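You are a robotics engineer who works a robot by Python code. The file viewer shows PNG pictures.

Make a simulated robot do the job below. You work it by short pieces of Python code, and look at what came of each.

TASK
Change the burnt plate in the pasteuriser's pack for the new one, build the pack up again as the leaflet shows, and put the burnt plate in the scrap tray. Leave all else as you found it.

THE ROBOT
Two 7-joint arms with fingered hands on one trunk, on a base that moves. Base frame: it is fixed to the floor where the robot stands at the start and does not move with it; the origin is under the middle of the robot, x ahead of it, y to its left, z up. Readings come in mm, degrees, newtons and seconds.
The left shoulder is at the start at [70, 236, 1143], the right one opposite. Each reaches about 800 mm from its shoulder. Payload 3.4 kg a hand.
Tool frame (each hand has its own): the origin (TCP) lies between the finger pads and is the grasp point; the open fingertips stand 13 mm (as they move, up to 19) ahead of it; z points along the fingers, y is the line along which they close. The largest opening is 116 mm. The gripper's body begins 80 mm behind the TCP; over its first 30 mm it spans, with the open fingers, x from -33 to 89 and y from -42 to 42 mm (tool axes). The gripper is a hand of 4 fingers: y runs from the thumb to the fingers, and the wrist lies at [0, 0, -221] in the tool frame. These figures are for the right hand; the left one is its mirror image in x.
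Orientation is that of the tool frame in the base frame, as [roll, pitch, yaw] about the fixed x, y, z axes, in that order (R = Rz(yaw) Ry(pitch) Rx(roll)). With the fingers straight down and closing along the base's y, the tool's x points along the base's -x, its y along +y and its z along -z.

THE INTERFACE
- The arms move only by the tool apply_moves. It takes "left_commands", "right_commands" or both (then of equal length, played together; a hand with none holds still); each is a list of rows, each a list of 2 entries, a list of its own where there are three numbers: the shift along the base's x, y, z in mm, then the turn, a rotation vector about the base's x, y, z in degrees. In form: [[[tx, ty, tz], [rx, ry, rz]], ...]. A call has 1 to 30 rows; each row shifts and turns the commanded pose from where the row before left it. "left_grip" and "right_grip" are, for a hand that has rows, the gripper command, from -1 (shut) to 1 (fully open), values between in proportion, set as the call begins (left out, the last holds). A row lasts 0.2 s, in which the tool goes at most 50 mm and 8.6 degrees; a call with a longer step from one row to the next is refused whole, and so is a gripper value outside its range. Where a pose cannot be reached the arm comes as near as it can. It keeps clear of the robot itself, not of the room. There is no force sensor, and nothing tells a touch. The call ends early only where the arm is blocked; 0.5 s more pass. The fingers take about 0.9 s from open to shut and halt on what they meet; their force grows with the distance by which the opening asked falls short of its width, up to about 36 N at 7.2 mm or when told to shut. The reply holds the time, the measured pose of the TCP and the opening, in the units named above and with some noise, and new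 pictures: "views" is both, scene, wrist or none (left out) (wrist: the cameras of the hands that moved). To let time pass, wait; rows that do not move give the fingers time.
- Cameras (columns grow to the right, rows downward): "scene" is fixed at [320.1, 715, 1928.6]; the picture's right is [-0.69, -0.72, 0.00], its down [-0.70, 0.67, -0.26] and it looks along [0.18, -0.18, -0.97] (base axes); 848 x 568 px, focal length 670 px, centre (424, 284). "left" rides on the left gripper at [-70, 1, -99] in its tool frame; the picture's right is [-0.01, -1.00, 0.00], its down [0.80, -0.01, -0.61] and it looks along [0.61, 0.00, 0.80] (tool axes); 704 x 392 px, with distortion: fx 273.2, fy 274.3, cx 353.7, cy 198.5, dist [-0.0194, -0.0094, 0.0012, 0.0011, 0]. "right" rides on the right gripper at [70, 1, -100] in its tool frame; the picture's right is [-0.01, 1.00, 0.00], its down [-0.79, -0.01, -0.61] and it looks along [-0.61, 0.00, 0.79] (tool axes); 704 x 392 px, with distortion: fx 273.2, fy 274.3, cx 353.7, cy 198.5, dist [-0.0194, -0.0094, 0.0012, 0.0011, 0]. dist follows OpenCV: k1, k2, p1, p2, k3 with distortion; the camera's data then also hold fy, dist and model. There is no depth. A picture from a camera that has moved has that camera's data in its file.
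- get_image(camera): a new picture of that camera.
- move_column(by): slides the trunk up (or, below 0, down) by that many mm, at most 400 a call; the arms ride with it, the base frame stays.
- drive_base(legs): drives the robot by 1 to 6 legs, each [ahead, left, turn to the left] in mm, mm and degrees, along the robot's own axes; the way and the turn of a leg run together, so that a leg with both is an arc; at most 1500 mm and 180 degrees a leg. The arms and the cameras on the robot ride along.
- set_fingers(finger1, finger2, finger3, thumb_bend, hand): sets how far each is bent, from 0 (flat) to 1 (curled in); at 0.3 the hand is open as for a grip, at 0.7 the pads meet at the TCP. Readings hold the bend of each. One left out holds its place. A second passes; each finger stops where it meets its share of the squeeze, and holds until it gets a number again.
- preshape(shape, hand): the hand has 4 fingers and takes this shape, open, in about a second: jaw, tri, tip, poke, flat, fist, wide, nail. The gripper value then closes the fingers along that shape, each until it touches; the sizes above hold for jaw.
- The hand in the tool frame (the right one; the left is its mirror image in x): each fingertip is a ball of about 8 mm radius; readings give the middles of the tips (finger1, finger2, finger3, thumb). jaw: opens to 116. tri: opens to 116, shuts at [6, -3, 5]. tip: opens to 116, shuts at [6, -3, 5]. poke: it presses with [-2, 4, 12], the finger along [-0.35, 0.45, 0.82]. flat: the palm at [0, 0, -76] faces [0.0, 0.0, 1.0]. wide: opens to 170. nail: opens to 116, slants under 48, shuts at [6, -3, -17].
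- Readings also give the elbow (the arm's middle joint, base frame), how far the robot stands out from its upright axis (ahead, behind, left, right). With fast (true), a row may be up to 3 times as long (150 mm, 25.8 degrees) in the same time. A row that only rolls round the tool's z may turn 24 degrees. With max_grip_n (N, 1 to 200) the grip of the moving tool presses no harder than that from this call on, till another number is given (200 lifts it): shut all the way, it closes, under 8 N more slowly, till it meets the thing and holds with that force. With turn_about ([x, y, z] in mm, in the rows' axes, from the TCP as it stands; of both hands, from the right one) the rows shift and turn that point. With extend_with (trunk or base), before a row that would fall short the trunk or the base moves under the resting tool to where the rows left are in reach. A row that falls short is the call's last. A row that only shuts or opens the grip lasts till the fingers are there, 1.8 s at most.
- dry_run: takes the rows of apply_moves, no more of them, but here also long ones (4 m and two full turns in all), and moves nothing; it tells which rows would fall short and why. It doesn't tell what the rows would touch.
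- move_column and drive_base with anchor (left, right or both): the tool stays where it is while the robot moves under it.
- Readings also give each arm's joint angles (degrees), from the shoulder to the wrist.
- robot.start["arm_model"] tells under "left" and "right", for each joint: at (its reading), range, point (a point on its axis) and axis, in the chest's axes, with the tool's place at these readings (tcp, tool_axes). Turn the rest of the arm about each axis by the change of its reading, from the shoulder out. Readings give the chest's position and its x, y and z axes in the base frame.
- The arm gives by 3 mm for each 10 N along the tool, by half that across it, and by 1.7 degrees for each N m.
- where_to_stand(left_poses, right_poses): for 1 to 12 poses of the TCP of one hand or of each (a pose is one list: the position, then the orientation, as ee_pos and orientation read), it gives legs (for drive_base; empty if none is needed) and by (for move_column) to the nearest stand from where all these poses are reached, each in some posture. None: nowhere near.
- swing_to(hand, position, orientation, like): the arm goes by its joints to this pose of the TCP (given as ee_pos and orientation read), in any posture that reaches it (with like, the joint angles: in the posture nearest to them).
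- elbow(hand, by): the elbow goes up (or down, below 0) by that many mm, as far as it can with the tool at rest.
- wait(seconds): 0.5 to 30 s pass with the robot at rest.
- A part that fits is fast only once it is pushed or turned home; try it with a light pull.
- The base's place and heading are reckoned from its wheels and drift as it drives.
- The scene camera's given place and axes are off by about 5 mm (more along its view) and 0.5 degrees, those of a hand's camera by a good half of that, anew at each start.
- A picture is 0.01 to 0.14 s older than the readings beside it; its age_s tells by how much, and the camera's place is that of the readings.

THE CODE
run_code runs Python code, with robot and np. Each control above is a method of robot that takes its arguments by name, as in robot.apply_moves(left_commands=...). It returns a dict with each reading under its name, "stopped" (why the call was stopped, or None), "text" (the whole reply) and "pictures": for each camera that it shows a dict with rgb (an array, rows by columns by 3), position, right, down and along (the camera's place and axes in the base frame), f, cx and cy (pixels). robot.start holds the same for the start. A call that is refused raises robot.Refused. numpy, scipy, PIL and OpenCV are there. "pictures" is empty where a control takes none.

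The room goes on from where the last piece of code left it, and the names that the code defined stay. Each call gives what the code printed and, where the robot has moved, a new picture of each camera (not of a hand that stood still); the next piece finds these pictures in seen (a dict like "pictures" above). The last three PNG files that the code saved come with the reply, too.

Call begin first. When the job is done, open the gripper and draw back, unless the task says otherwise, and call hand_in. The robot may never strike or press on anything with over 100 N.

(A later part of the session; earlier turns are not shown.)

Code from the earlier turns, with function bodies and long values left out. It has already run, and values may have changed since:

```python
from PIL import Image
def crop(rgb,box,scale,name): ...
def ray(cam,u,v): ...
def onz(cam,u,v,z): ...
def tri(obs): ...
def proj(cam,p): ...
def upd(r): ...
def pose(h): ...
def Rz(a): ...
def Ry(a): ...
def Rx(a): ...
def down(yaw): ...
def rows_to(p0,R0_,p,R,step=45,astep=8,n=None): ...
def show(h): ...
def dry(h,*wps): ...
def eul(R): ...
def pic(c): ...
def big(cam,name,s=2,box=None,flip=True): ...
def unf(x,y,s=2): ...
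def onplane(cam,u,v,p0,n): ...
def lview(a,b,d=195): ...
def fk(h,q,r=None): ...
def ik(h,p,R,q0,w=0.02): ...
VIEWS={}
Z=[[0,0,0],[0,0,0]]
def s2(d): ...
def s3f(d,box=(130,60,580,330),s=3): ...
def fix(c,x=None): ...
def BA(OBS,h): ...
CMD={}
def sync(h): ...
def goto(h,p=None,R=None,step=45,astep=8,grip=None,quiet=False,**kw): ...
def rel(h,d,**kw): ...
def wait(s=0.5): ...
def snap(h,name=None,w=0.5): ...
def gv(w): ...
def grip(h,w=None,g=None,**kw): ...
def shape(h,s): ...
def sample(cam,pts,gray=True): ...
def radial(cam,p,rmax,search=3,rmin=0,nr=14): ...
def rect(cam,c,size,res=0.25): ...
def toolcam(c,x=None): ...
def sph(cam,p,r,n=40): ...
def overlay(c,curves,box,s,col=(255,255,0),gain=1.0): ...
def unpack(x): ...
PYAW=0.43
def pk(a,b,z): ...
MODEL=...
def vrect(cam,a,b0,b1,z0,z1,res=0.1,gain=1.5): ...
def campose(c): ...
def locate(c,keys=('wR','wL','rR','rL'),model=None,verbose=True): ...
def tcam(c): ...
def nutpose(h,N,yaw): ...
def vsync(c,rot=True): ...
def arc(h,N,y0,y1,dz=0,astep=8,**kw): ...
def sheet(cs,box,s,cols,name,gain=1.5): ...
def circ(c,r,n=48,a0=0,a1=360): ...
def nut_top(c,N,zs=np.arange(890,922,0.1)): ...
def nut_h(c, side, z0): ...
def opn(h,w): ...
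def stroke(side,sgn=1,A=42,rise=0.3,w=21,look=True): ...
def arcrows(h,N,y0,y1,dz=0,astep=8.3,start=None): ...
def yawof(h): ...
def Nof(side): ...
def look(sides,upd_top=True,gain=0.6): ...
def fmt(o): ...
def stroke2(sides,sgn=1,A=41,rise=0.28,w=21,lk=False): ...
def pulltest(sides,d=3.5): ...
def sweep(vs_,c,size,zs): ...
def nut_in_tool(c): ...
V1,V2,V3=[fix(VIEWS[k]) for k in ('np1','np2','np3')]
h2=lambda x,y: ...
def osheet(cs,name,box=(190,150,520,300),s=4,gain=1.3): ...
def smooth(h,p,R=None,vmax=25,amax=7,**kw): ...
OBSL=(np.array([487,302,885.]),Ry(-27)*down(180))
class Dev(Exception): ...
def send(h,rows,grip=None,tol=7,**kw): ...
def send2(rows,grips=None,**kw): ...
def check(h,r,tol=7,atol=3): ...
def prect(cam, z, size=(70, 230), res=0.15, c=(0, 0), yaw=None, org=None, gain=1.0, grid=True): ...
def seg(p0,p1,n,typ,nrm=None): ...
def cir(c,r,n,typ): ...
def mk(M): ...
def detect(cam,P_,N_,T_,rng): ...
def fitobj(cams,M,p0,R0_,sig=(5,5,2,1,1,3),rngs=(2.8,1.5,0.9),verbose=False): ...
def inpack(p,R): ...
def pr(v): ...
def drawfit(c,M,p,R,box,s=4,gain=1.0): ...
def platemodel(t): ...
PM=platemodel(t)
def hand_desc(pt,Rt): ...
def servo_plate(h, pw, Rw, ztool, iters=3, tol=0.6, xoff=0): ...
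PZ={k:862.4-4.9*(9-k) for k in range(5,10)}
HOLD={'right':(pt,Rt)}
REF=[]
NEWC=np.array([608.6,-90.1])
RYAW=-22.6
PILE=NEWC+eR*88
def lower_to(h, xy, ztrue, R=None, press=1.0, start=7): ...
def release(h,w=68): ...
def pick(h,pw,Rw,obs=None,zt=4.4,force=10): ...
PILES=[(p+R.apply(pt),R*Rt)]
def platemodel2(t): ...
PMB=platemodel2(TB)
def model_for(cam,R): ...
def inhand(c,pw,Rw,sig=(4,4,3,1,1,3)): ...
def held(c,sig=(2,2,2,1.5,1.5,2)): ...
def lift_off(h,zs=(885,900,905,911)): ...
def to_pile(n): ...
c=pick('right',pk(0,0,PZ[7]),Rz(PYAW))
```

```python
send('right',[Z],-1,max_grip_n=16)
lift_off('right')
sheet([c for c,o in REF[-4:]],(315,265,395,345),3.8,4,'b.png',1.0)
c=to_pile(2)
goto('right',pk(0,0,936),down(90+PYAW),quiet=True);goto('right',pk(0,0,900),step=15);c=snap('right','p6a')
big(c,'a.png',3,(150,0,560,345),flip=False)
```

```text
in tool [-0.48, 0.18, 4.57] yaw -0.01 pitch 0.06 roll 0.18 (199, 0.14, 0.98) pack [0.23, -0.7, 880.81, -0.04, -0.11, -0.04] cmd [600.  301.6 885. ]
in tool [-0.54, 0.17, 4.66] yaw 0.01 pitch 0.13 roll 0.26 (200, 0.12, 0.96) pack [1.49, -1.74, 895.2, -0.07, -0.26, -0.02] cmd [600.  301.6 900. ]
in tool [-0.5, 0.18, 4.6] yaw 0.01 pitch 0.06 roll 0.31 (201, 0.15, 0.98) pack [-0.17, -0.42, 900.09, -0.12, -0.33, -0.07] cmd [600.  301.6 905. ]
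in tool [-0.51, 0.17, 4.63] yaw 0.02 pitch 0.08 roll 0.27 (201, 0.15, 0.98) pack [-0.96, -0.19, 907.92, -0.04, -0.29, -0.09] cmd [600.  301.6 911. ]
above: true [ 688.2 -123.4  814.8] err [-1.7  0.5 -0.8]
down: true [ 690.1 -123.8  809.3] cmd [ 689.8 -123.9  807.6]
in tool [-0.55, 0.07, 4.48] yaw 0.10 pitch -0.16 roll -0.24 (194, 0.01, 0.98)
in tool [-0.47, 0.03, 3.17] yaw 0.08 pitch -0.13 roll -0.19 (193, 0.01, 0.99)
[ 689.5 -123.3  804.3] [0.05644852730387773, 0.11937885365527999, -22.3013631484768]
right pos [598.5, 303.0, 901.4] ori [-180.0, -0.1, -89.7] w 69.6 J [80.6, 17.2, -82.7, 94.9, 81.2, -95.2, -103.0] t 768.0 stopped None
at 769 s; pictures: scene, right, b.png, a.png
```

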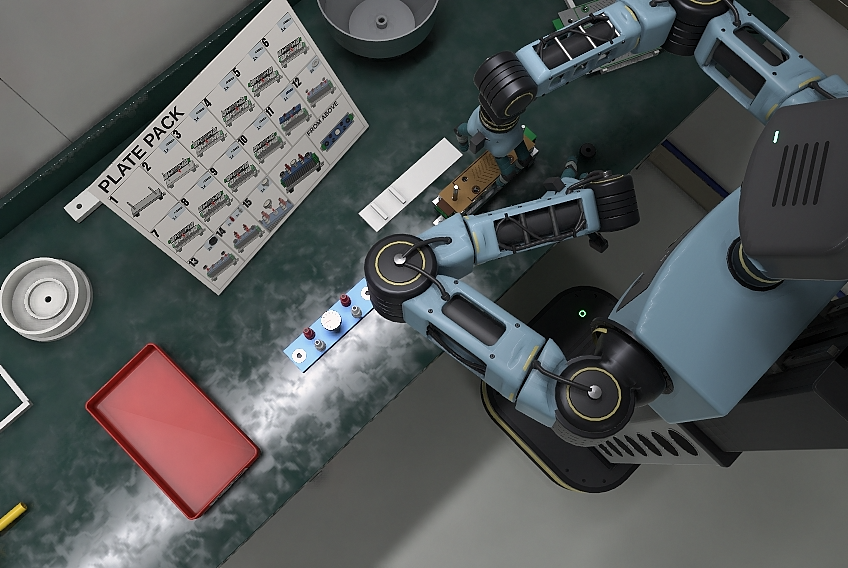

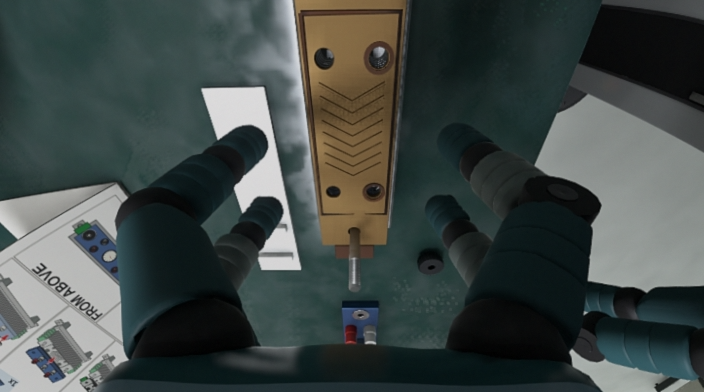

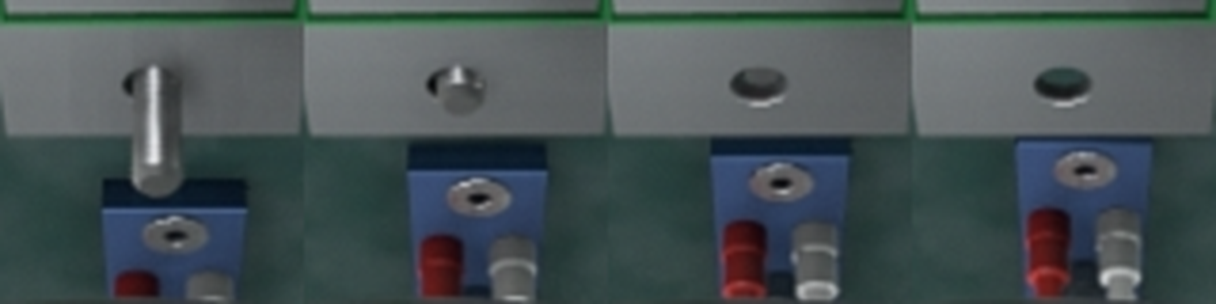

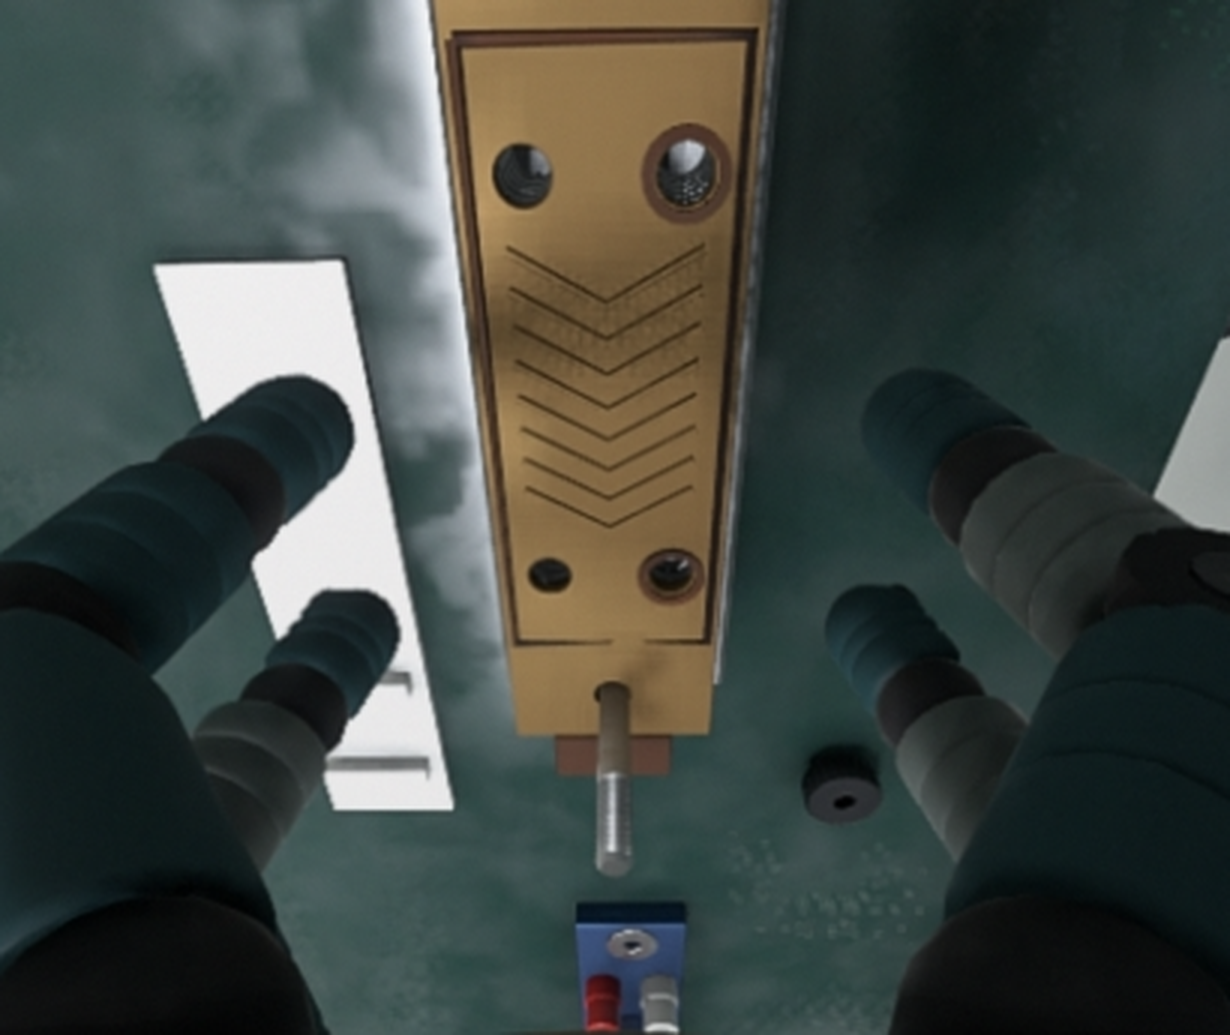

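```python
Image.fromarray(np.vstack([prect(fix(VIEWS[k]),788,size=(70,140),res=0.2,c=(92,160),grid=False) for k in ('r2','r3','p9a','cov_t1')])).save('a.png')
c=VIEWS['nutL0'];big(c,'b.png',5,(560,150,704,320),flip=False)
big(VIEWS['p9o'],'c.png',10,(460,165,530,215),flip=False)
```

```text
at 769 s; pictures: a.png, b.png, c.png
```

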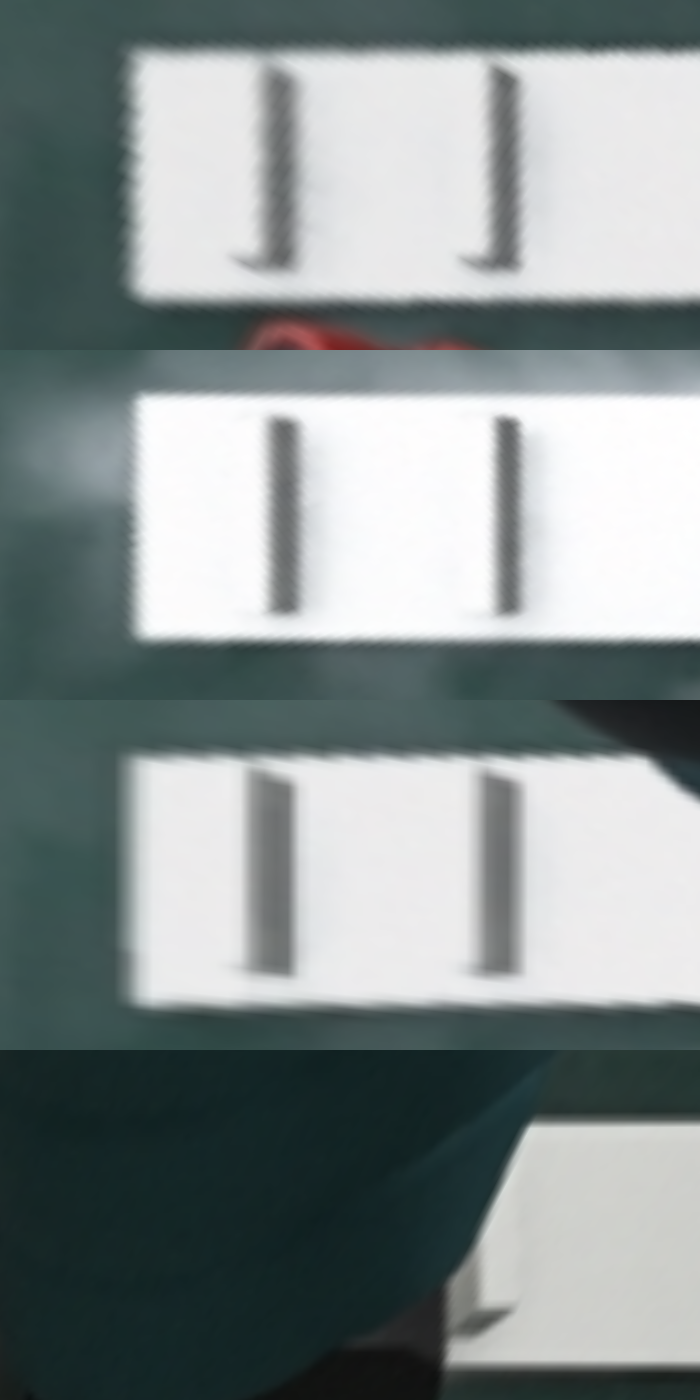

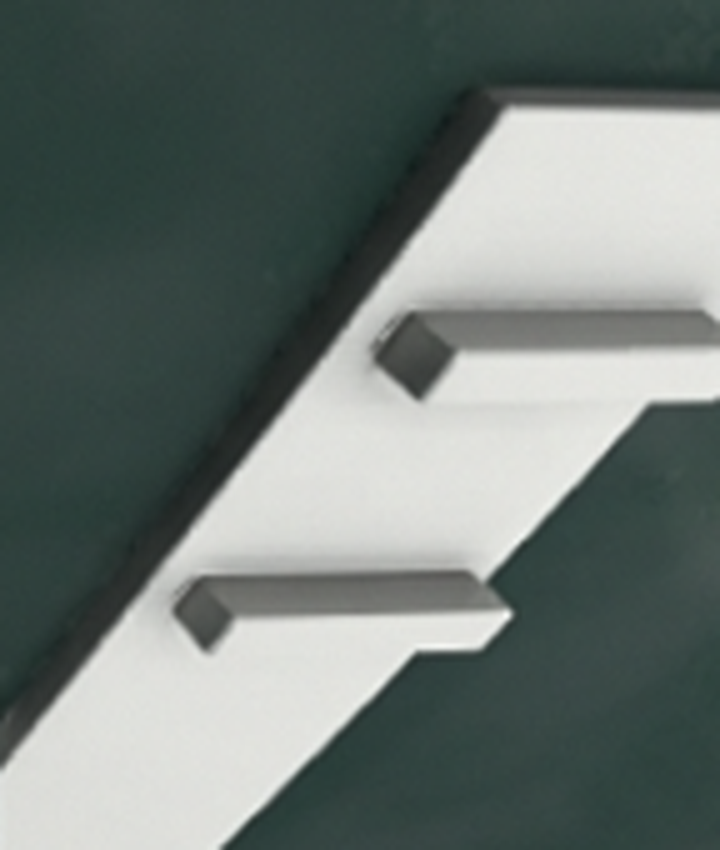

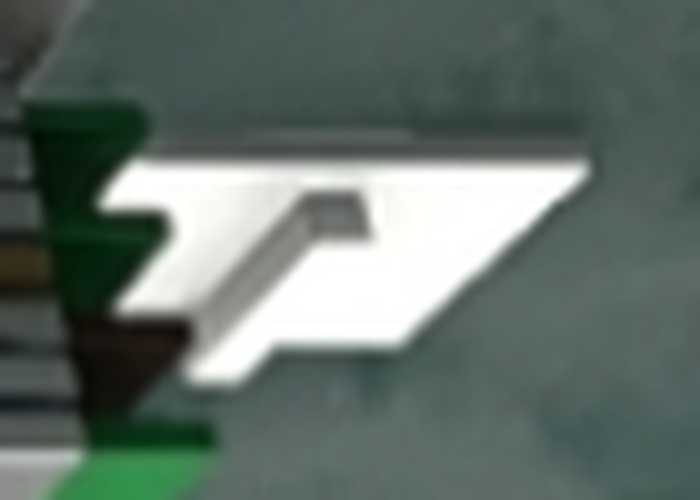

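```python
goto('right',pk(0,0,945),step=20,quiet=True);goto('right',[580,130,945],quiet=True)
OBSR2=(np.array([548,150,872.]),Rz(55)*Ry(-22)*down(0))
goto('right',*OBSR2,grip=1)
goto('left',[440,400,950],down(180));shape('left','jaw')
goto('left',[560,400,960],down(135),grip=gv(72),quiet=True)
goto('left',pk(0,0,945),down(90+PYAW),quiet=True);goto('left',pk(0,0,898),step=15)
PMg,PMBg=PM,PMB
def nogreen(M): m=M[2]!='green';return tuple(a[m] for a in M)
PM,PMB=nogreen(PMg),nogreen(PMBg)
def servo_plate(h,pw,Rw,ztool,iters=3,tol=0.6,xoff=0):
    for i in range(iters):
        c=snap(h);pt,Rt,q=inhand(c,pw,Rw,sig=(4,4,3,0.4,0.4,3));p,R=campose(c)
        pw=p+R.apply(pt);Rw=R*Rt
        d=R.apply(pt-[xoff,0,ztool]);ax=Rt.apply([0,1,0]);s=np.sign(ax[0]);dy=-np.degrees(np.arctan2(ax[1]*s,ax[0]*s))
        print(hand_desc(pt,Rt),q,'move',d,round(dy,2),'world',pw)
        if q[0]<0.6*len(PM[0]) or q[2]<0.85: raise Dev('poor plate fit')
        if np.abs(d).max()<tol and abs(dy)<0.3: break
        if i<iters-1 or iters==1: goto(h,CMD[h][0]+d,Rz(dy)*CMD[h][1],step=10,quiet=True)
    return pw,Rw,c
p,R,q=fitobj(fix(VIEWS['p6a']),PMB,pk(0,0,PZ[6]),Rz(PYAW+180));print('right cam',pr(inpack(p,R)),q)
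pw,Rw,c=servo_plate('left',pk(0,0,PZ[6]),Rz(PYAW+180),16,iters=2)
big(snap('right',w=0),'a.png',3,(150,100,560,345))
```

```text
right pos [548.1, 149.8, 873.1] ori [180.0, 22.0, -125.1] w 115.5 J [61.8, 70.0, -74.7, 135.6, 71.2, -67.1, -79.1] t 772.9 stopped None
left pos [439.2, 399.4, 950.9] ori [180.0, -0.2, 0.1] w 168.3 J [82.8, 41.7, -76.9, 140.2, 92.7, -99.4, 7.7] t 774.5 stopped None
left pos [599.1, 304.7, 900.0] ori [-179.5, 0.1, -89.7] w 72.1 J [81.2, 17.2, -83.8, 94.8, 81.4, -94.2, -103.4] t 781.3 stopped None
right cam [1.1, 0.69, 847.15, 0.02, -0.2, 179.86] (117, 0.02, 1.0)
in tool [1.73, 0.98, 52.54] yaw 0.04 pitch -0.31 roll -0.18 (113, 0.13, 0.97) move [ -0.8  -1.7 -36.5] -0.04 world [598.9 303.3 845.8]
in tool [-0.55, -0.35, 15.76] yaw -0.00 pitch -0.29 roll -0.21 (116, 0.02, 0.97) move [0.3 0.5 0.2] 0.0 world [600.  303.2 847.2]
at 784 s; pictures: scene, right, left, a.png
```

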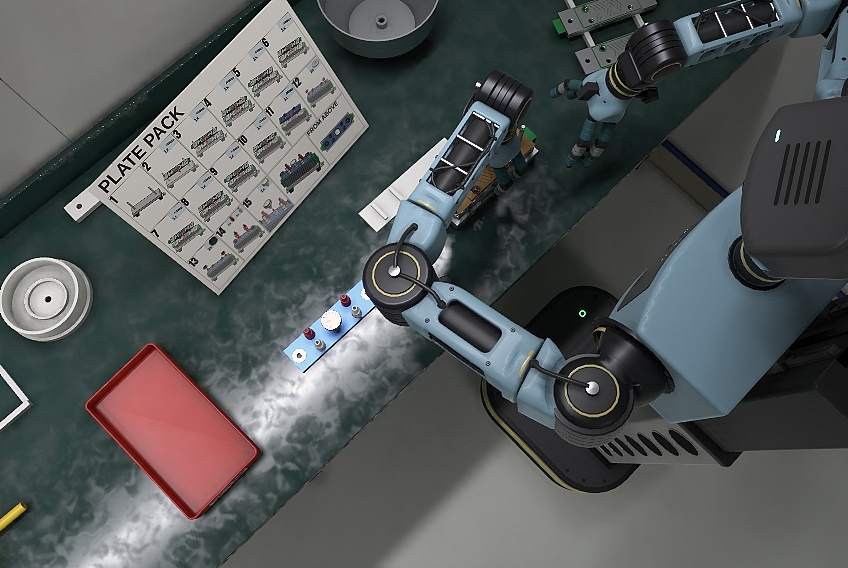

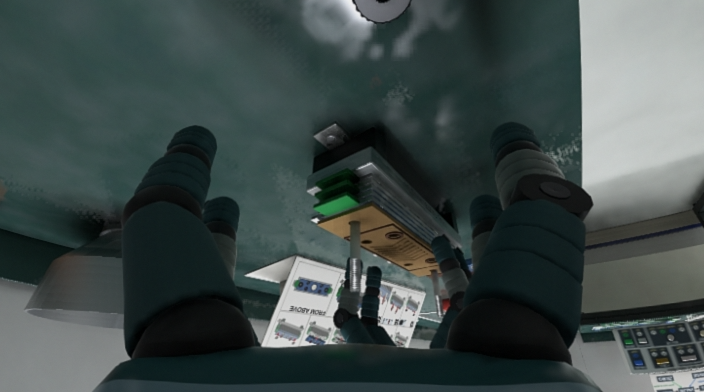

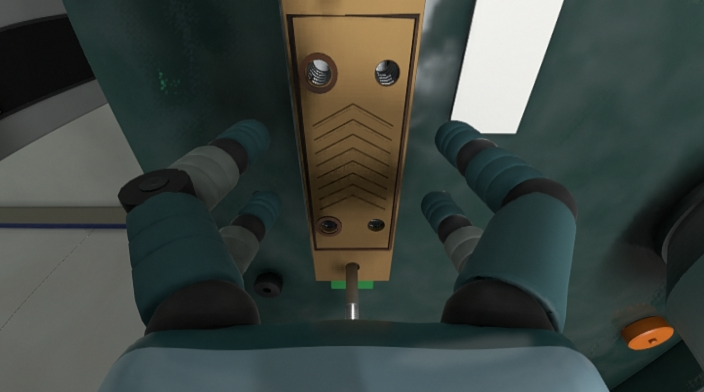

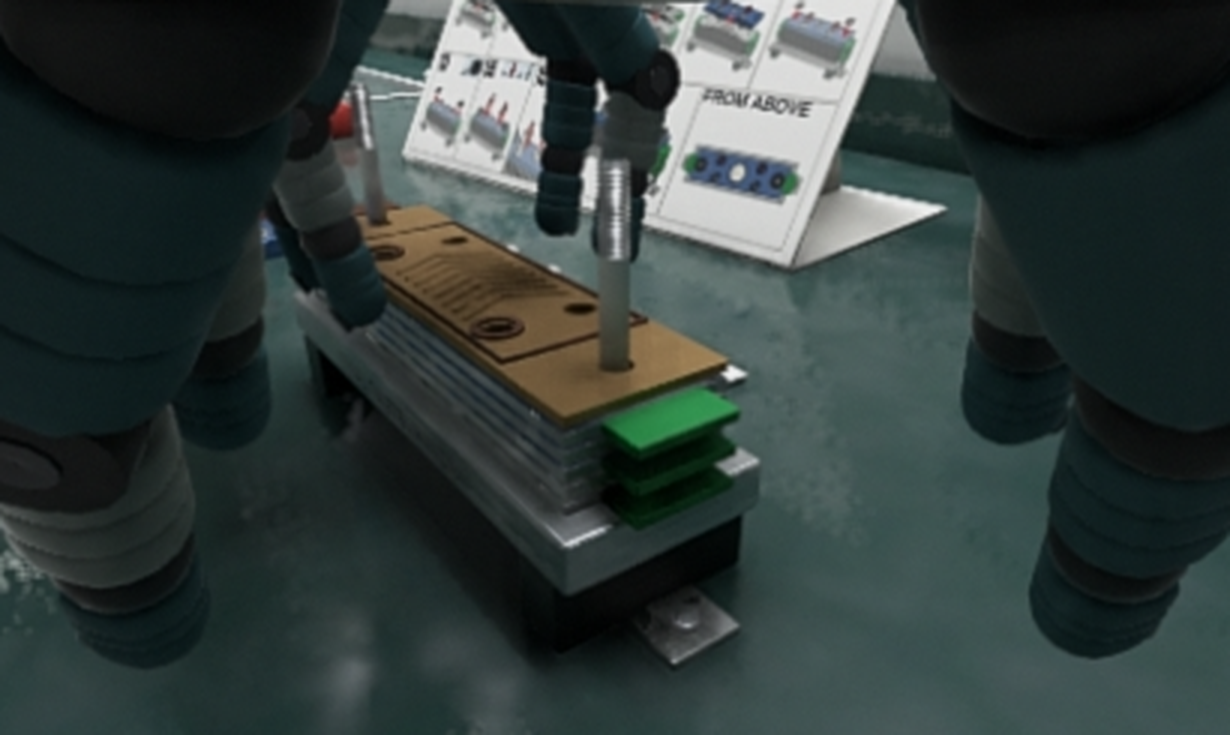

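```python
c=pick('left',pw,Rw)
big(snap('right',w=0),'a.png',5,(270,130,480,300))
```

```text
in tool [-0.57, -0.33, 15.74] yaw -0.01 pitch -0.25 roll -0.21 (114, 0.01, 0.97) move [0.3 0.6 0.3] 0.01 world [600.  303.2 847.2]
in tool [-0.59, -0.33, 15.73] yaw -0.01 pitch -0.24 roll -0.21 (114, 0.01, 0.96) move [  0.4   0.6 -11.3] 0.01 world [600.  303.2 847.2]
in tool [0.85, 0.38, 3.97] yaw -0.09 pitch -0.14 roll -0.04 (116, 0.02, 0.97) move [-0.4 -0.9  0.4] 0.09 world [599.  304.4 847.2]
in tool [-0.04, -0.06, 4.44] yaw -0.07 pitch -0.11 roll -0.05 (116, 0.03, 0.97) move [ 0.1  0.  -0. ] 0.07 world [599.2 303.2 847.6]
gripped in tool [-0.06, 0.38, 4.19] yaw -0.15 pitch -0.25 roll 0.09 (115, 0.02, 0.98) 47.4
lifted  in tool [0.0, 0.39, 4.27] yaw -0.18 pitch -0.35 roll 0.13 (120, 0.07, 0.97) 47.2
at 792 s; pictures: scene, left, a.png
```

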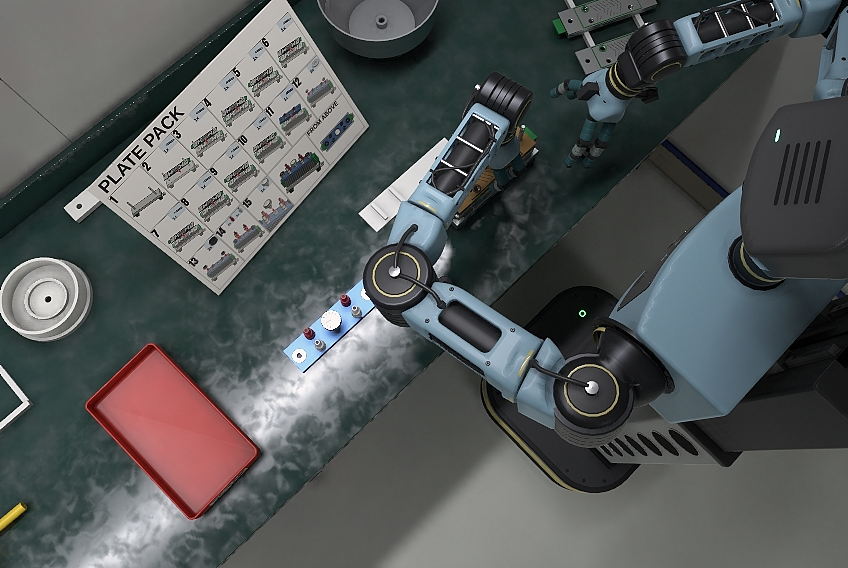

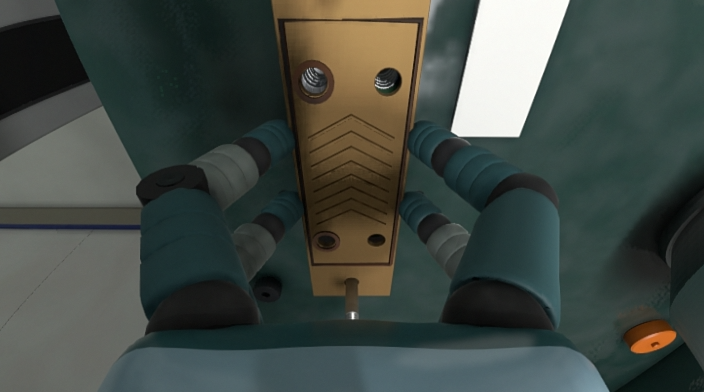

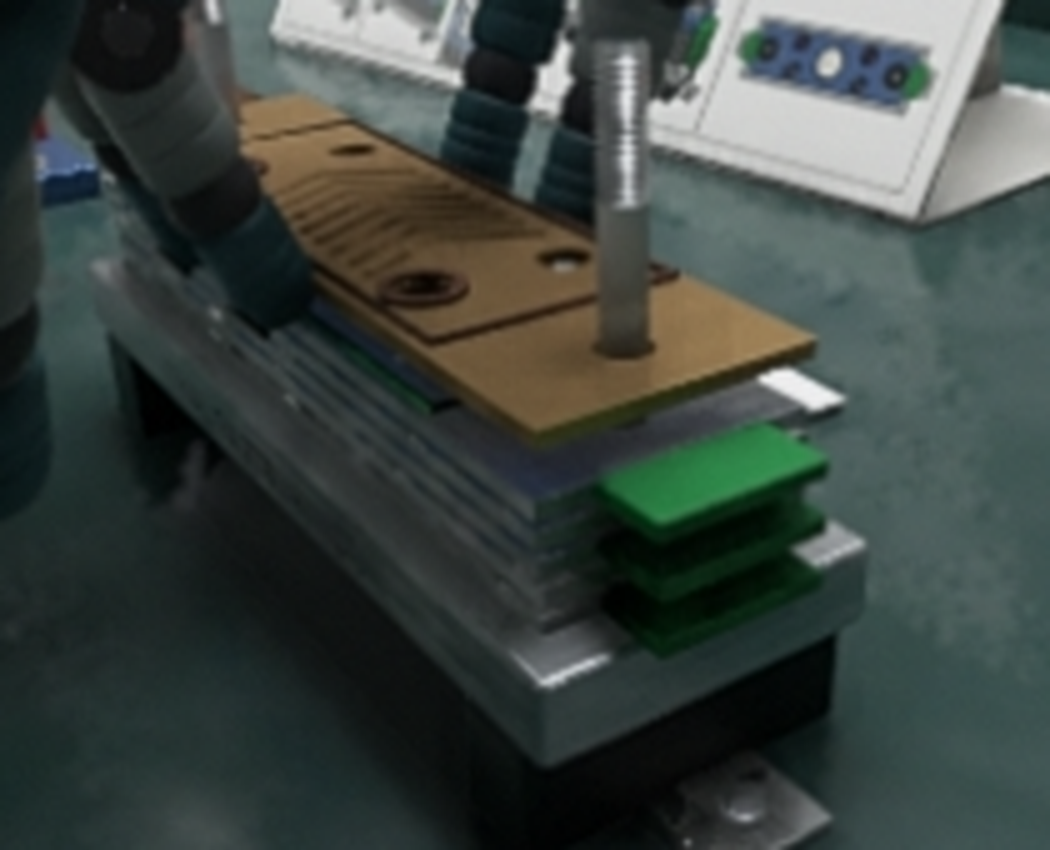

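```python
send('left',[Z],-1,max_grip_n=16)
REFR=list(REF)
lift_off('left')
REFL=REF[-4:]
rel('left',[0,0,20],step=8,quiet=True)
PARK=pk(93,156,0)[:2]
smooth('left',np.r_[PARK,931],vmax=30)
c=lower_to('left',PARK,792.6+HOLD['left'][0][2]);pt,Rt,q=held(c);print(hand_desc(pt,Rt),q)
```

```text
in tool [-0.03, 0.54, 4.11] yaw -0.13 pitch -0.24 roll 0.22 (115, 0.13, 0.97) pack [-0.0, 0.56, 882.71, 0.17, 0.47, -179.98] cmd [598.4 300.7 885. ]
in tool [0.1, 0.51, 4.34] yaw -0.14 pitch -0.36 roll 0.34 (114, 0.02, 0.95) pack [-0.99, 1.21, 896.24, 0.26, 0.64, -179.98] cmd [598.4 300.7 900. ]
in tool [0.18, 0.55, 4.46] yaw -0.18 pitch -0.44 roll 0.29 (118, 0.04, 0.94) pack [-1.13, 0.44, 903.01, 0.5, 0.47, -179.94] cmd [598.4 300.7 905. ]
in tool [0.12, 0.47, 4.36] yaw -0.03 pitch -0.39 roll 0.31 (115, 0.07, 0.98) pack [-0.28, -0.12, 908.11, 0.28, 0.6, 179.83] cmd [598.4 300.7 911. ]
above: true [691.3 462.3 804.4] err [0.3 2.9 0.4]
down: true [689.8 460.5 800.5] cmd [691.  459.4 796. ]
in tool [0.08, 0.33, 3.82] yaw 0.04 pitch -0.21 roll 0.12 (108, 0.01, 0.94)
at 810 s; pictures: scene, left
```

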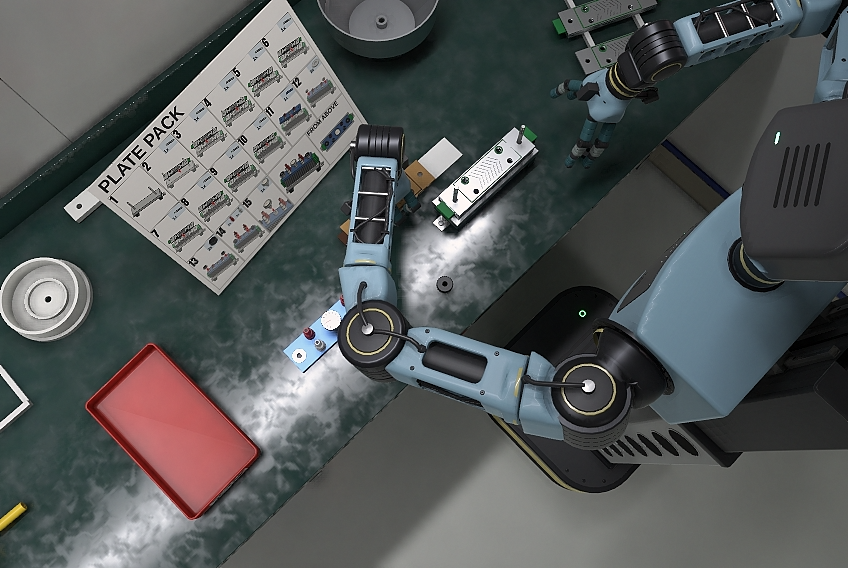

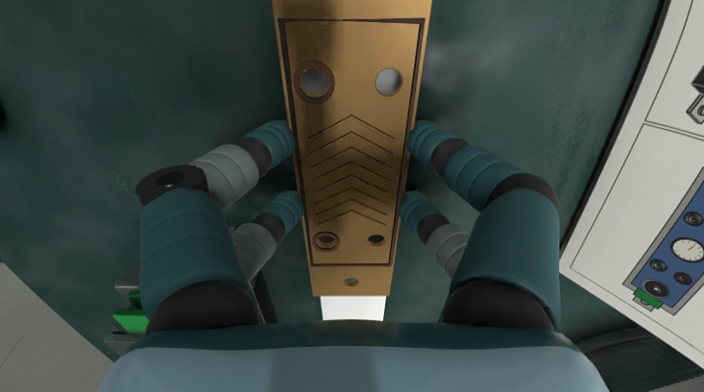

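```python
rel('left',[0,0,3.2],step=2,quiet=True);c=snap('left');print(campose(c)[0])
release('left')
c=snap('left');pt,Rt,q=held(c);p,R=campose(c);print(hand_desc(pt,Rt),q);BURNT=(p+R.apply(pt),R*Rt);print(BURNT[0],eul(BURNT[1]))
rel('left',[0,0,25],step=8,quiet=True);c=snap('left');pt,Rt,q=inhand(c,*BURNT);p,R=campose(c);print(p+R.apply(pt),eul(R*Rt),q)
rel('left',[0,0,125],quiet=True)
PMn,PMBn=PM,PMB;PM,PMB=PMg,PMBg
goto('left',[560,450,960],down(150),quiet=True);goto('left',[440,400,950],down(180),quiet=True);shape('left','wide')
goto('right',[580,100,945],down(60),grip=gv(72),quiet=True)
goto('left',*OBSL);c=snap('left','p5o');big(c,'a.png',3,(150,100,560,330))
```

```text
[691.5 460.6 800.2]
in tool [0.02, 0.37, 5.23] yaw 0.00 pitch -0.09 roll -0.07 (107, 0.01, 0.96)
[691.  460.6 795.1] [0.1505858249377971, 0.23867052678730102, -179.79928197694278]
[691.4 460.8 794.8] [0.1744463036437256, 0.2337748580290098, -179.78189983886432] (107, 0.06, 0.98)
left pos [487.4, 303.7, 885.8] ori [-179.7, -27.0, 0.1] w 167.6 J [82.3, 15.4, -98.6, 132.1, 53.2, -99.8, 25.8] t 824.0 stopped None
at 824 s; pictures: scene, right, left, a.png
```

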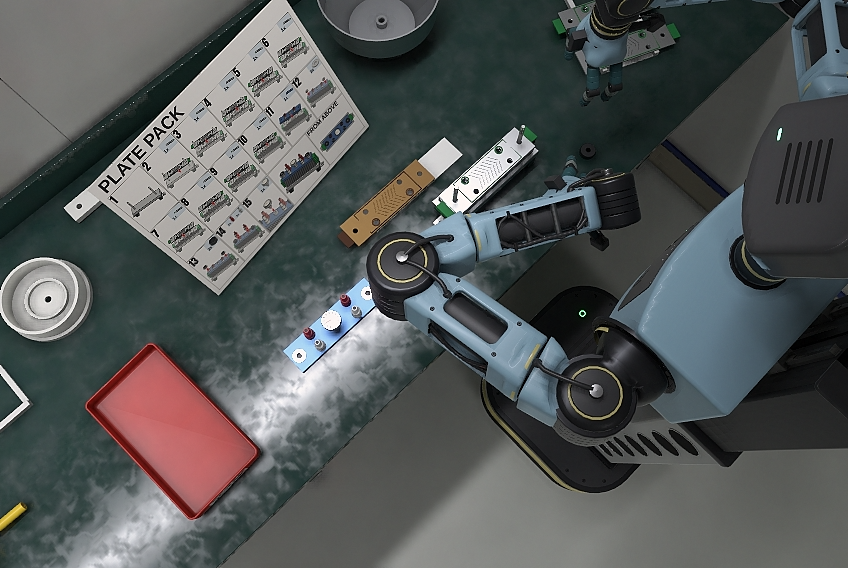

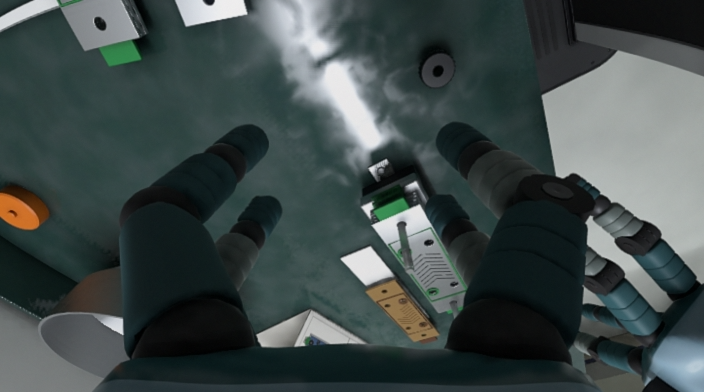

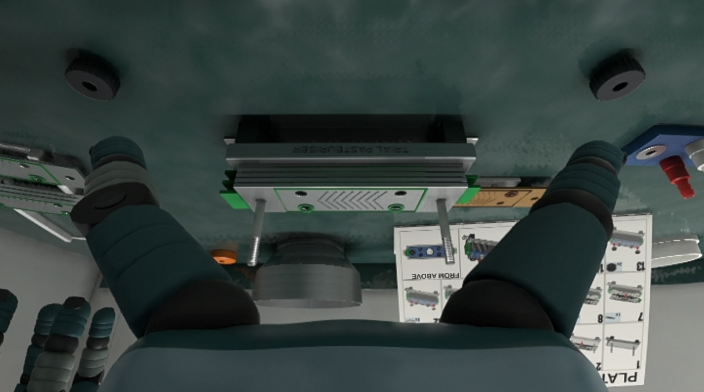

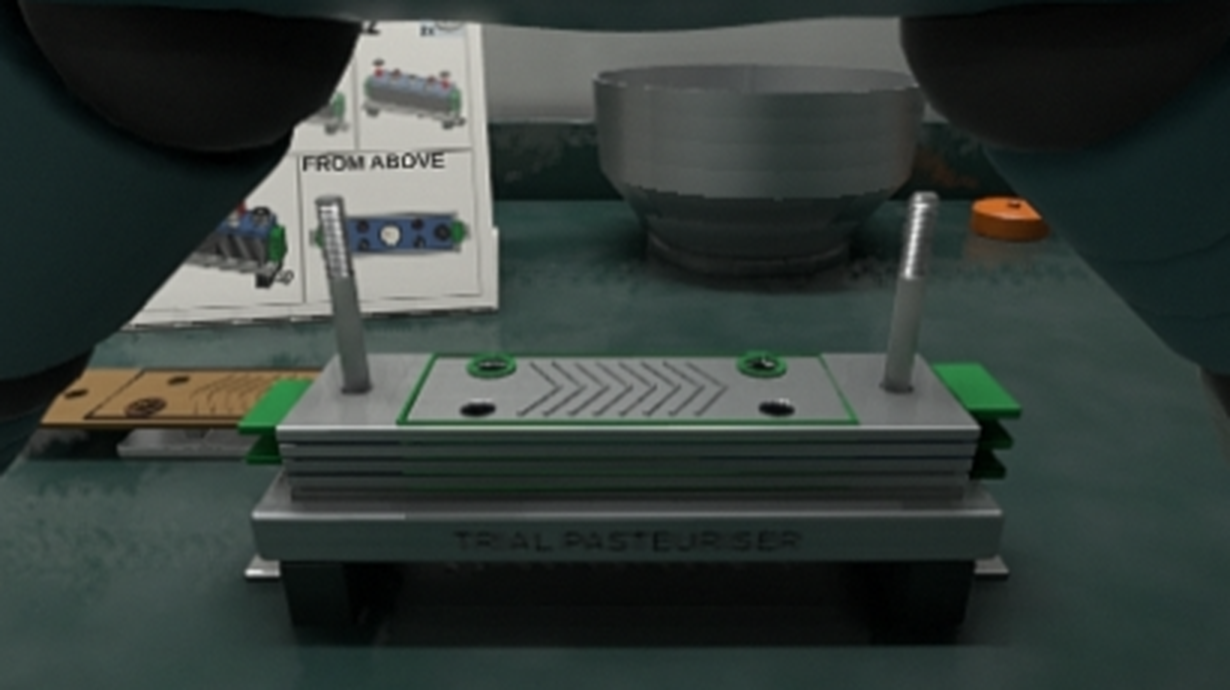

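```python
def stripmodel(w=50,L=32):
    return mk(seg((-w/2+3,0,0),(w/2-3,0,0),14,'dn',(0,-1,0))+seg((w/2,3,0),(w/2,L,0),10,'dn',(1,0,0))+seg((-w/2,3,0),(-w/2,L,0),10,'dn',(-1,0,0)))
SM=stripmodel();SP0=pk(93.3,-12,783)
print('views with nozzles/posts')
for k in ['a1','a2','a4','a5','a6','r2','r3','r4']:
    c=VIEWS[k];locate(c,('wR','wL','rR','rL','pR','pL'),verbose=False)
    p,R,q=fitobj(tcam(c),SM,SP0,Rz(PYAW),sig=(4,4,0.01,0.01,0.01,0.5));print(k,pr(inpack(p,R)),q,c['d'])
print('hover views: strip, far post top, plate')
for k,n in [('p9a',9),('p9b',9),('p9c',9),('p8a',8),('p8b',8),('p8c',8),('p8d',8),('p7a',7),('p6a',6)]:
    c=fix(VIEWS[k]);p,R,q=fitobj(c,SM,SP0,Rz(PYAW),sig=(4,4,0.01,0.01,0.01,0.5))
    Rw=Rz(PYAW+(180 if n%2==0 else 0));M=model_for(c,Rw)
    pp,RR,qq=fitobj(c,nogreen(M) if n==6 else M,pk(0,0,PZ[n]),Rw,sig=(4,4,3,.3,.3,2))
    b,sc=radial(c,MODEL['pR'],4.0,search=3.5) if k in('p9a','p9b','p8c') else (MODEL['pR'],0)
    print(k,'strip',pr(inpack(p,R)[[0,1,5]]),q,'plate',pr(inpack(pp,RR)[[0,1,2,5]]),'nearpost',pr(inpack(b,RR)[:2]),round(sc,2))
print('lift-off views')
for c,o in REFR:
    cf=fix(c);p,R,q=fitobj(cf,SM,SP0,Rz(PYAW),sig=(4,4,0.01,0.01,0.01,0.5));pt,Rt=c['held'];pp,RR=campose(c)
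    s_=inpack(p,R);pl=inpack(pp+RR.apply(pt),RR*Rt);print('strip',pr(s_[:2]),q,'plate',pr(pl[[0,1,2,5]]),'diff',pr(pl[:2]-s_[:2]+[93.3,-12]))
```

```text
views with nozzles/posts
a1 [94.38, -11.52, 783.0, -0.0, 0.0, 0.32] (34, 0.09, 1.0) [-0.2  0.7 -0.7]
a2 [93.68, -11.17, 783.0, -0.0, 0.0, 0.11] (28, 0.13, 1.0) [ 0.2 -0.3 -0.5]
a4 [94.44, -12.19, 783.0, -0.0, 0.0, 0.02] (34, 0.17, 1.0) [0.7 0.3 0.2]
a5 [93.63, -12.14, 783.0, 0.0, -0.0, 0.02] (34, 0.09, 1.0) [ 1.1  0.7 -0.1]
a6 [93.95, -12.26, 783.0, -0.0, 0.0, -0.08] (30, 0.07, 1.0) [ 0.3 -0.  -0.6]
r2 [93.94, -12.02, 783.0, 0.0, 0.0, -0.16] (34, 0.08, 1.0) [ 0.  -0.1 -0.3]
r3 [94.03, -11.65, 783.0, -0.0, -0.0, 0.15] (31, 0.12, 1.0) [ 0.  -0.   0.7]
r4 [93.78, -12.07, 783.0, -0.0, -0.0, 0.17] (34, 0.12, 1.0) [-1.4  0.1 -0. ]
hover views: strip, far post top, plate
p9a strip [93.04, -11.51, -0.05] (28, 0.08, 1.0) plate [-0.63, 0.09, 863.17, 0.02] nearpost [-1.22, -79.47] 0.34
p9b strip [93.42, -12.2, -0.03] (21, 0.08, 1.0) plate [-0.18, -0.55, 862.3, 0.1] nearpost [-0.65, -80.75] 0.42
p9c strip [93.93, -12.38, 0.03] (34, 0.12, 1.0) plate [0.53, -0.69, 862.35, 0.01] nearpost [0.0, -80.0] 0
p8a strip [93.5, -12.1, -0.03] (30, 0.12, 1.0) plate [-0.36, -0.82, 858.54, 179.96] nearpost [0.0, -80.0] 0
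p8b strip [93.77, -10.79, -0.05] (34, 0.0, 1.0) plate [0.08, 0.63, 858.32, 180.0] nearpost [0.0, -80.0] 0
p8c strip [93.2, -11.98, 0.05] (28, 0.11, 1.0) plate [-0.1, -0.27, 857.43, 179.96] nearpost [-0.88, -80.11] 0.89
p8d strip [93.63, -11.5, 0.09] (34, 0.1, 1.0) plate [0.33, 0.27, 857.3, 179.96] nearpost [0.0, -80.0] 0
p7a strip [92.77, -11.97, -0.15] (34, 0.12, 1.0) plate [-0.29, -0.36, 851.98, 0.08] nearpost [0.0, -80.0] 0
p6a strip [94.5, -11.25, -0.15] (34, 0.12, 1.0) plate [1.09, 0.7, 847.1, 179.86] nearpost [0.0, -80.0] 0
lift-off views
strip [94.63, -10.7] (32, 0.1, 1.0) plate [1.08, 1.0, 882.9, -0.04] diff [-0.25, -0.29]
strip [94.47, -11.86] (33, 0.11, 1.0) plate [0.73, 0.14, 896.62, -0.02] diff [-0.45, -0.0]
strip [94.12, -11.45] (34, 0.11, 1.0) plate [0.91, 0.46, 900.71, -0.08] diff [0.08, -0.09]
strip [94.99, -12.15] (34, 0.12, 1.0) plate [2.35, -0.7, 904.93, -0.07] diff [0.66, -0.55]
strip [94.47, -11.61] (34, 0.12, 1.0) plate [1.42, -0.05, 908.17, -0.01] diff [0.25, -0.43]
strip [93.51, -11.66] (32, 0.07, 1.0) plate [0.31, 0.04, 879.77, 179.98] diff [0.09, -0.3]
strip [94.48, -10.41] (33, 0.1, 1.0) plate [0.83, 0.59, 896.0, 179.79] diff [-0.35, -1.0]
strip [94.06, -11.95] (34, 0.11, 1.0) plate [0.0, -0.89, 901.36, 179.88] diff [-0.76, -0.94]
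strip [92.78, -12.06] (34, 0.11, 1.0) plate [-0.61, -0.24, 907.25, 180.0] diff [-0.08, -0.17]
strip [93.21, -12.94] (32, 0.12, 0.97) plate [0.23, -0.7, 880.81, -0.04] diff [0.31, 0.24]
strip [94.43, -12.9] (33, 0.13, 0.97) plate [1.49, -1.74, 895.2, -0.02] diff [0.36, -0.84]
strip [93.07, -12.79] (34, 0.12, 1.0) plate [-0.17, -0.42, 900.09, -0.07] diff [0.06, 0.38]
strip [93.29, -11.23] (34, 0.12, 1.0) plate [-0.96, -0.19, 907.92, -0.09] diff [-0.95, -0.96]
at 824 s; pictures: none, as the robot has not moved
```

```python
SP=pk(94.0,-11.85,783)
goto('right',[560,-70,870],down(RYAW));c=snap('right','np4');big(c,'a.png',3,(150,60,560,300))
print(tri([(V1,*h2(599,651)),(V2,*h2(80,326))]),tri([(V1,*h2(603,664)),(V2,*h2(63,345))]))
Image.fromarray(np.vstack([prect(fix(VIEWS[k]),786,size=(110,200),res=0.2,org=NEWC,yaw=RYAW) for k in ('np1','np4')])).save('b.png')
```

```text
right pos [559.5, -71.6, 870.7] ori [-179.9, 0.0, 157.4] w 72.7 J [64.3, 84.8, -72.7, 116.1, 84.1, -83.5, -35.6] t 827.5 stopped None
(array([ 929.8, -171.4,  787.1]), array([1.1, 1.1])) (array([ 939. , -168.4,  792.7]), array([0.7, 0.7]))
at 828 s; pictures: scene, right, a.png, b.png
```

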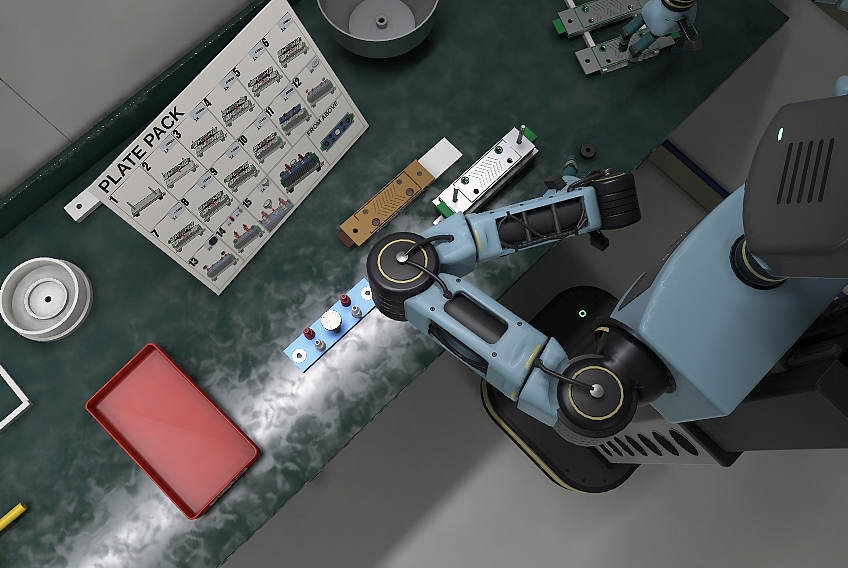

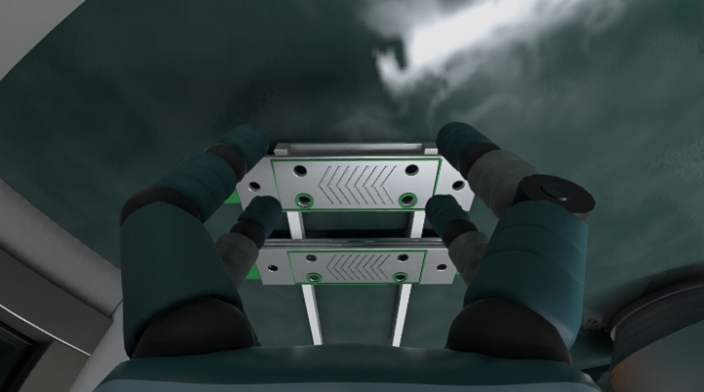

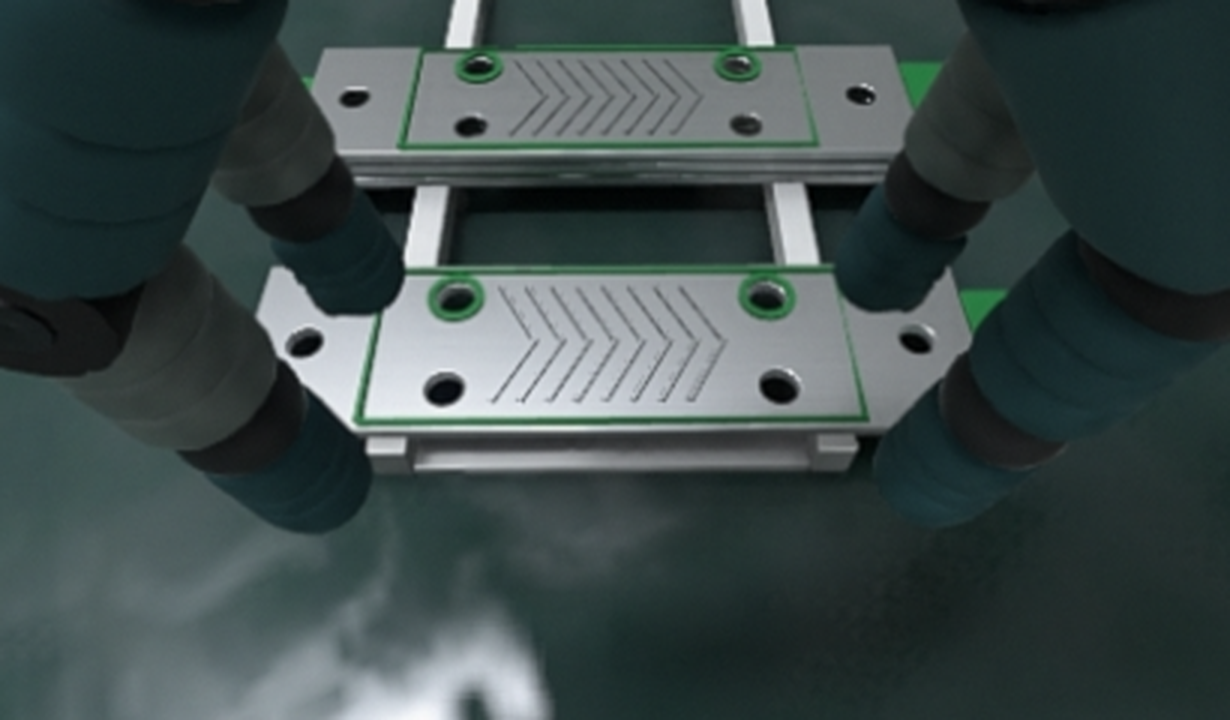

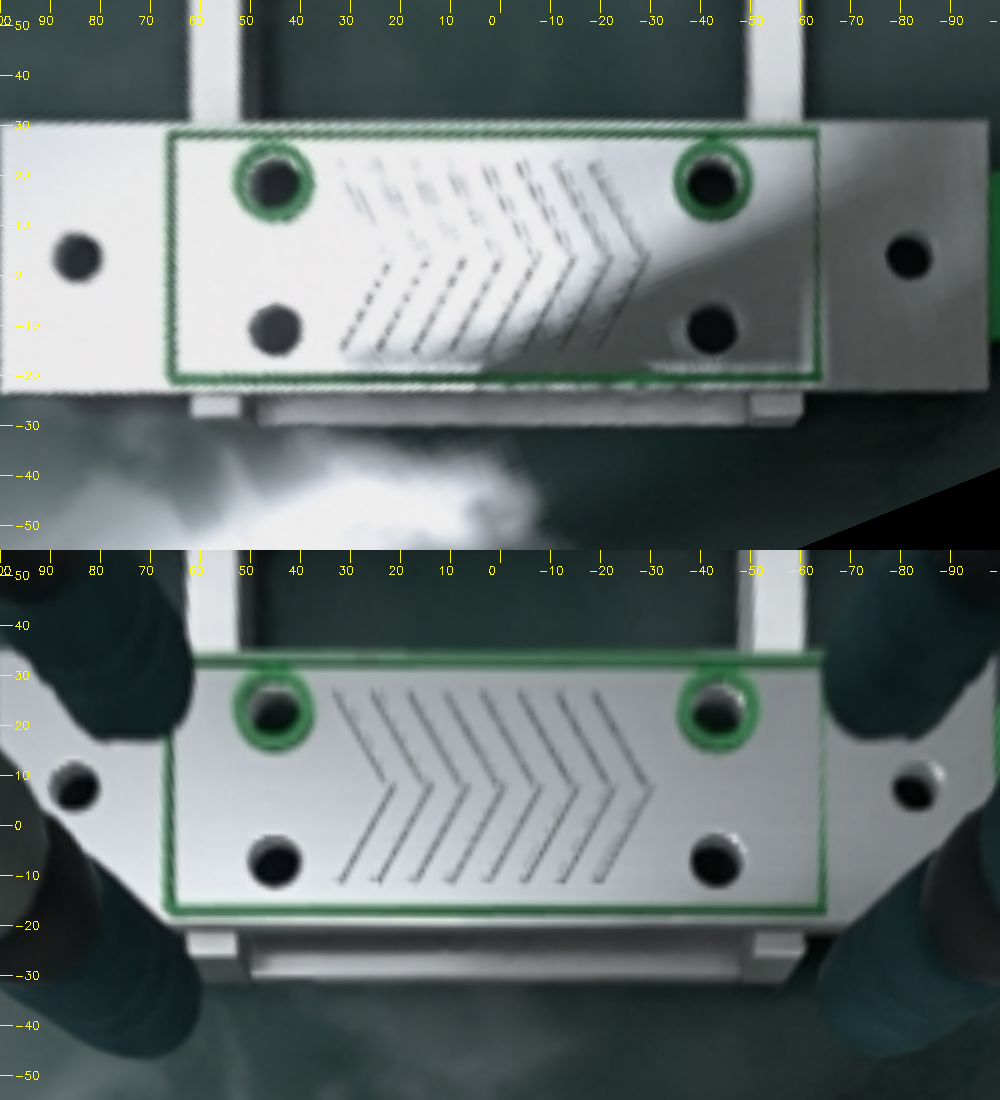

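```python
goto('right',np.r_[NEWC,880],down(-90+RYAW));goto('right',np.r_[NEWC,842],step=15,quiet=True)
c=pick('right',np.r_[NEWC,794],Rz(RYAW))
send('right',[Z],-1,max_grip_n=16)
rel('right',[0,0,30],step=6,quiet=True)
c=snap('right');pt,Rt,q=held(c);print(hand_desc(pt,Rt),q);HOLD['right']=(pt,Rt)
dry('right',(np.r_[NEWC,940],down(-112)),([600,60,940],down(-10)),(pk(0,0,940),down(90)))
```

```text
right pos [607.5, -90.8, 880.0] ori [-179.7, 0.1, 67.5] w 72.7 J [65.6, 76.9, -70.0, 102.7, 84.0, -87.7, 48.1] t 831.6 stopped None
in tool [2.15, 1.63, 47.2] yaw -0.02 pitch -0.00 roll -0.25 (196, 0.01, 0.99) move [  2.2   1.4 -31.2] 0.02 world [609.1 -91.4 793.7]
in tool [-0.17, -0.33, 15.05] yaw -0.01 pitch -0.02 roll -0.19 (188, 0.01, 0.98) move [ -0.4  -0.  -10.6] 0.01 world [608.6 -90.2 794.5]
in tool [0.21, 0.12, 5.99] yaw -0.01 pitch -0.05 roll -0.12 (184, 0.12, 0.98) move [ 0.2  0.1 -1.6] 0.01 world [608.7 -89.5 794.6]
in tool [0.31, -0.15, 3.87] yaw -0.02 pitch -0.07 roll -0.18 (183, 0.02, 0.98) move [-0.   0.3  0.5] 0.02 world [608.6 -90.5 794.6]
gripped in tool [0.31, 0.46, 3.6] yaw 0.36 pitch -0.13 roll 0.21 (184, 0.06, 0.98) 47.2
lifted  in tool [0.29, 0.45, 3.63] yaw 0.35 pitch -0.49 roll 0.26 (183, 0.14, 0.98) 47.2
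in tool [0.32, 0.51, 3.48] yaw 0.23 pitch -0.61 roll 0.29 (181, 0.13, 0.96)
every row is in reach
right fingertips at the last pose, as now bent (base frame): [[567.0, 283.0, 936.0], [567.0, 321.0, 935.0], [630.0, 321.0, 936.0], [629.0, 283.0, 936.0]]
at 845 s; pictures: scene, right
```

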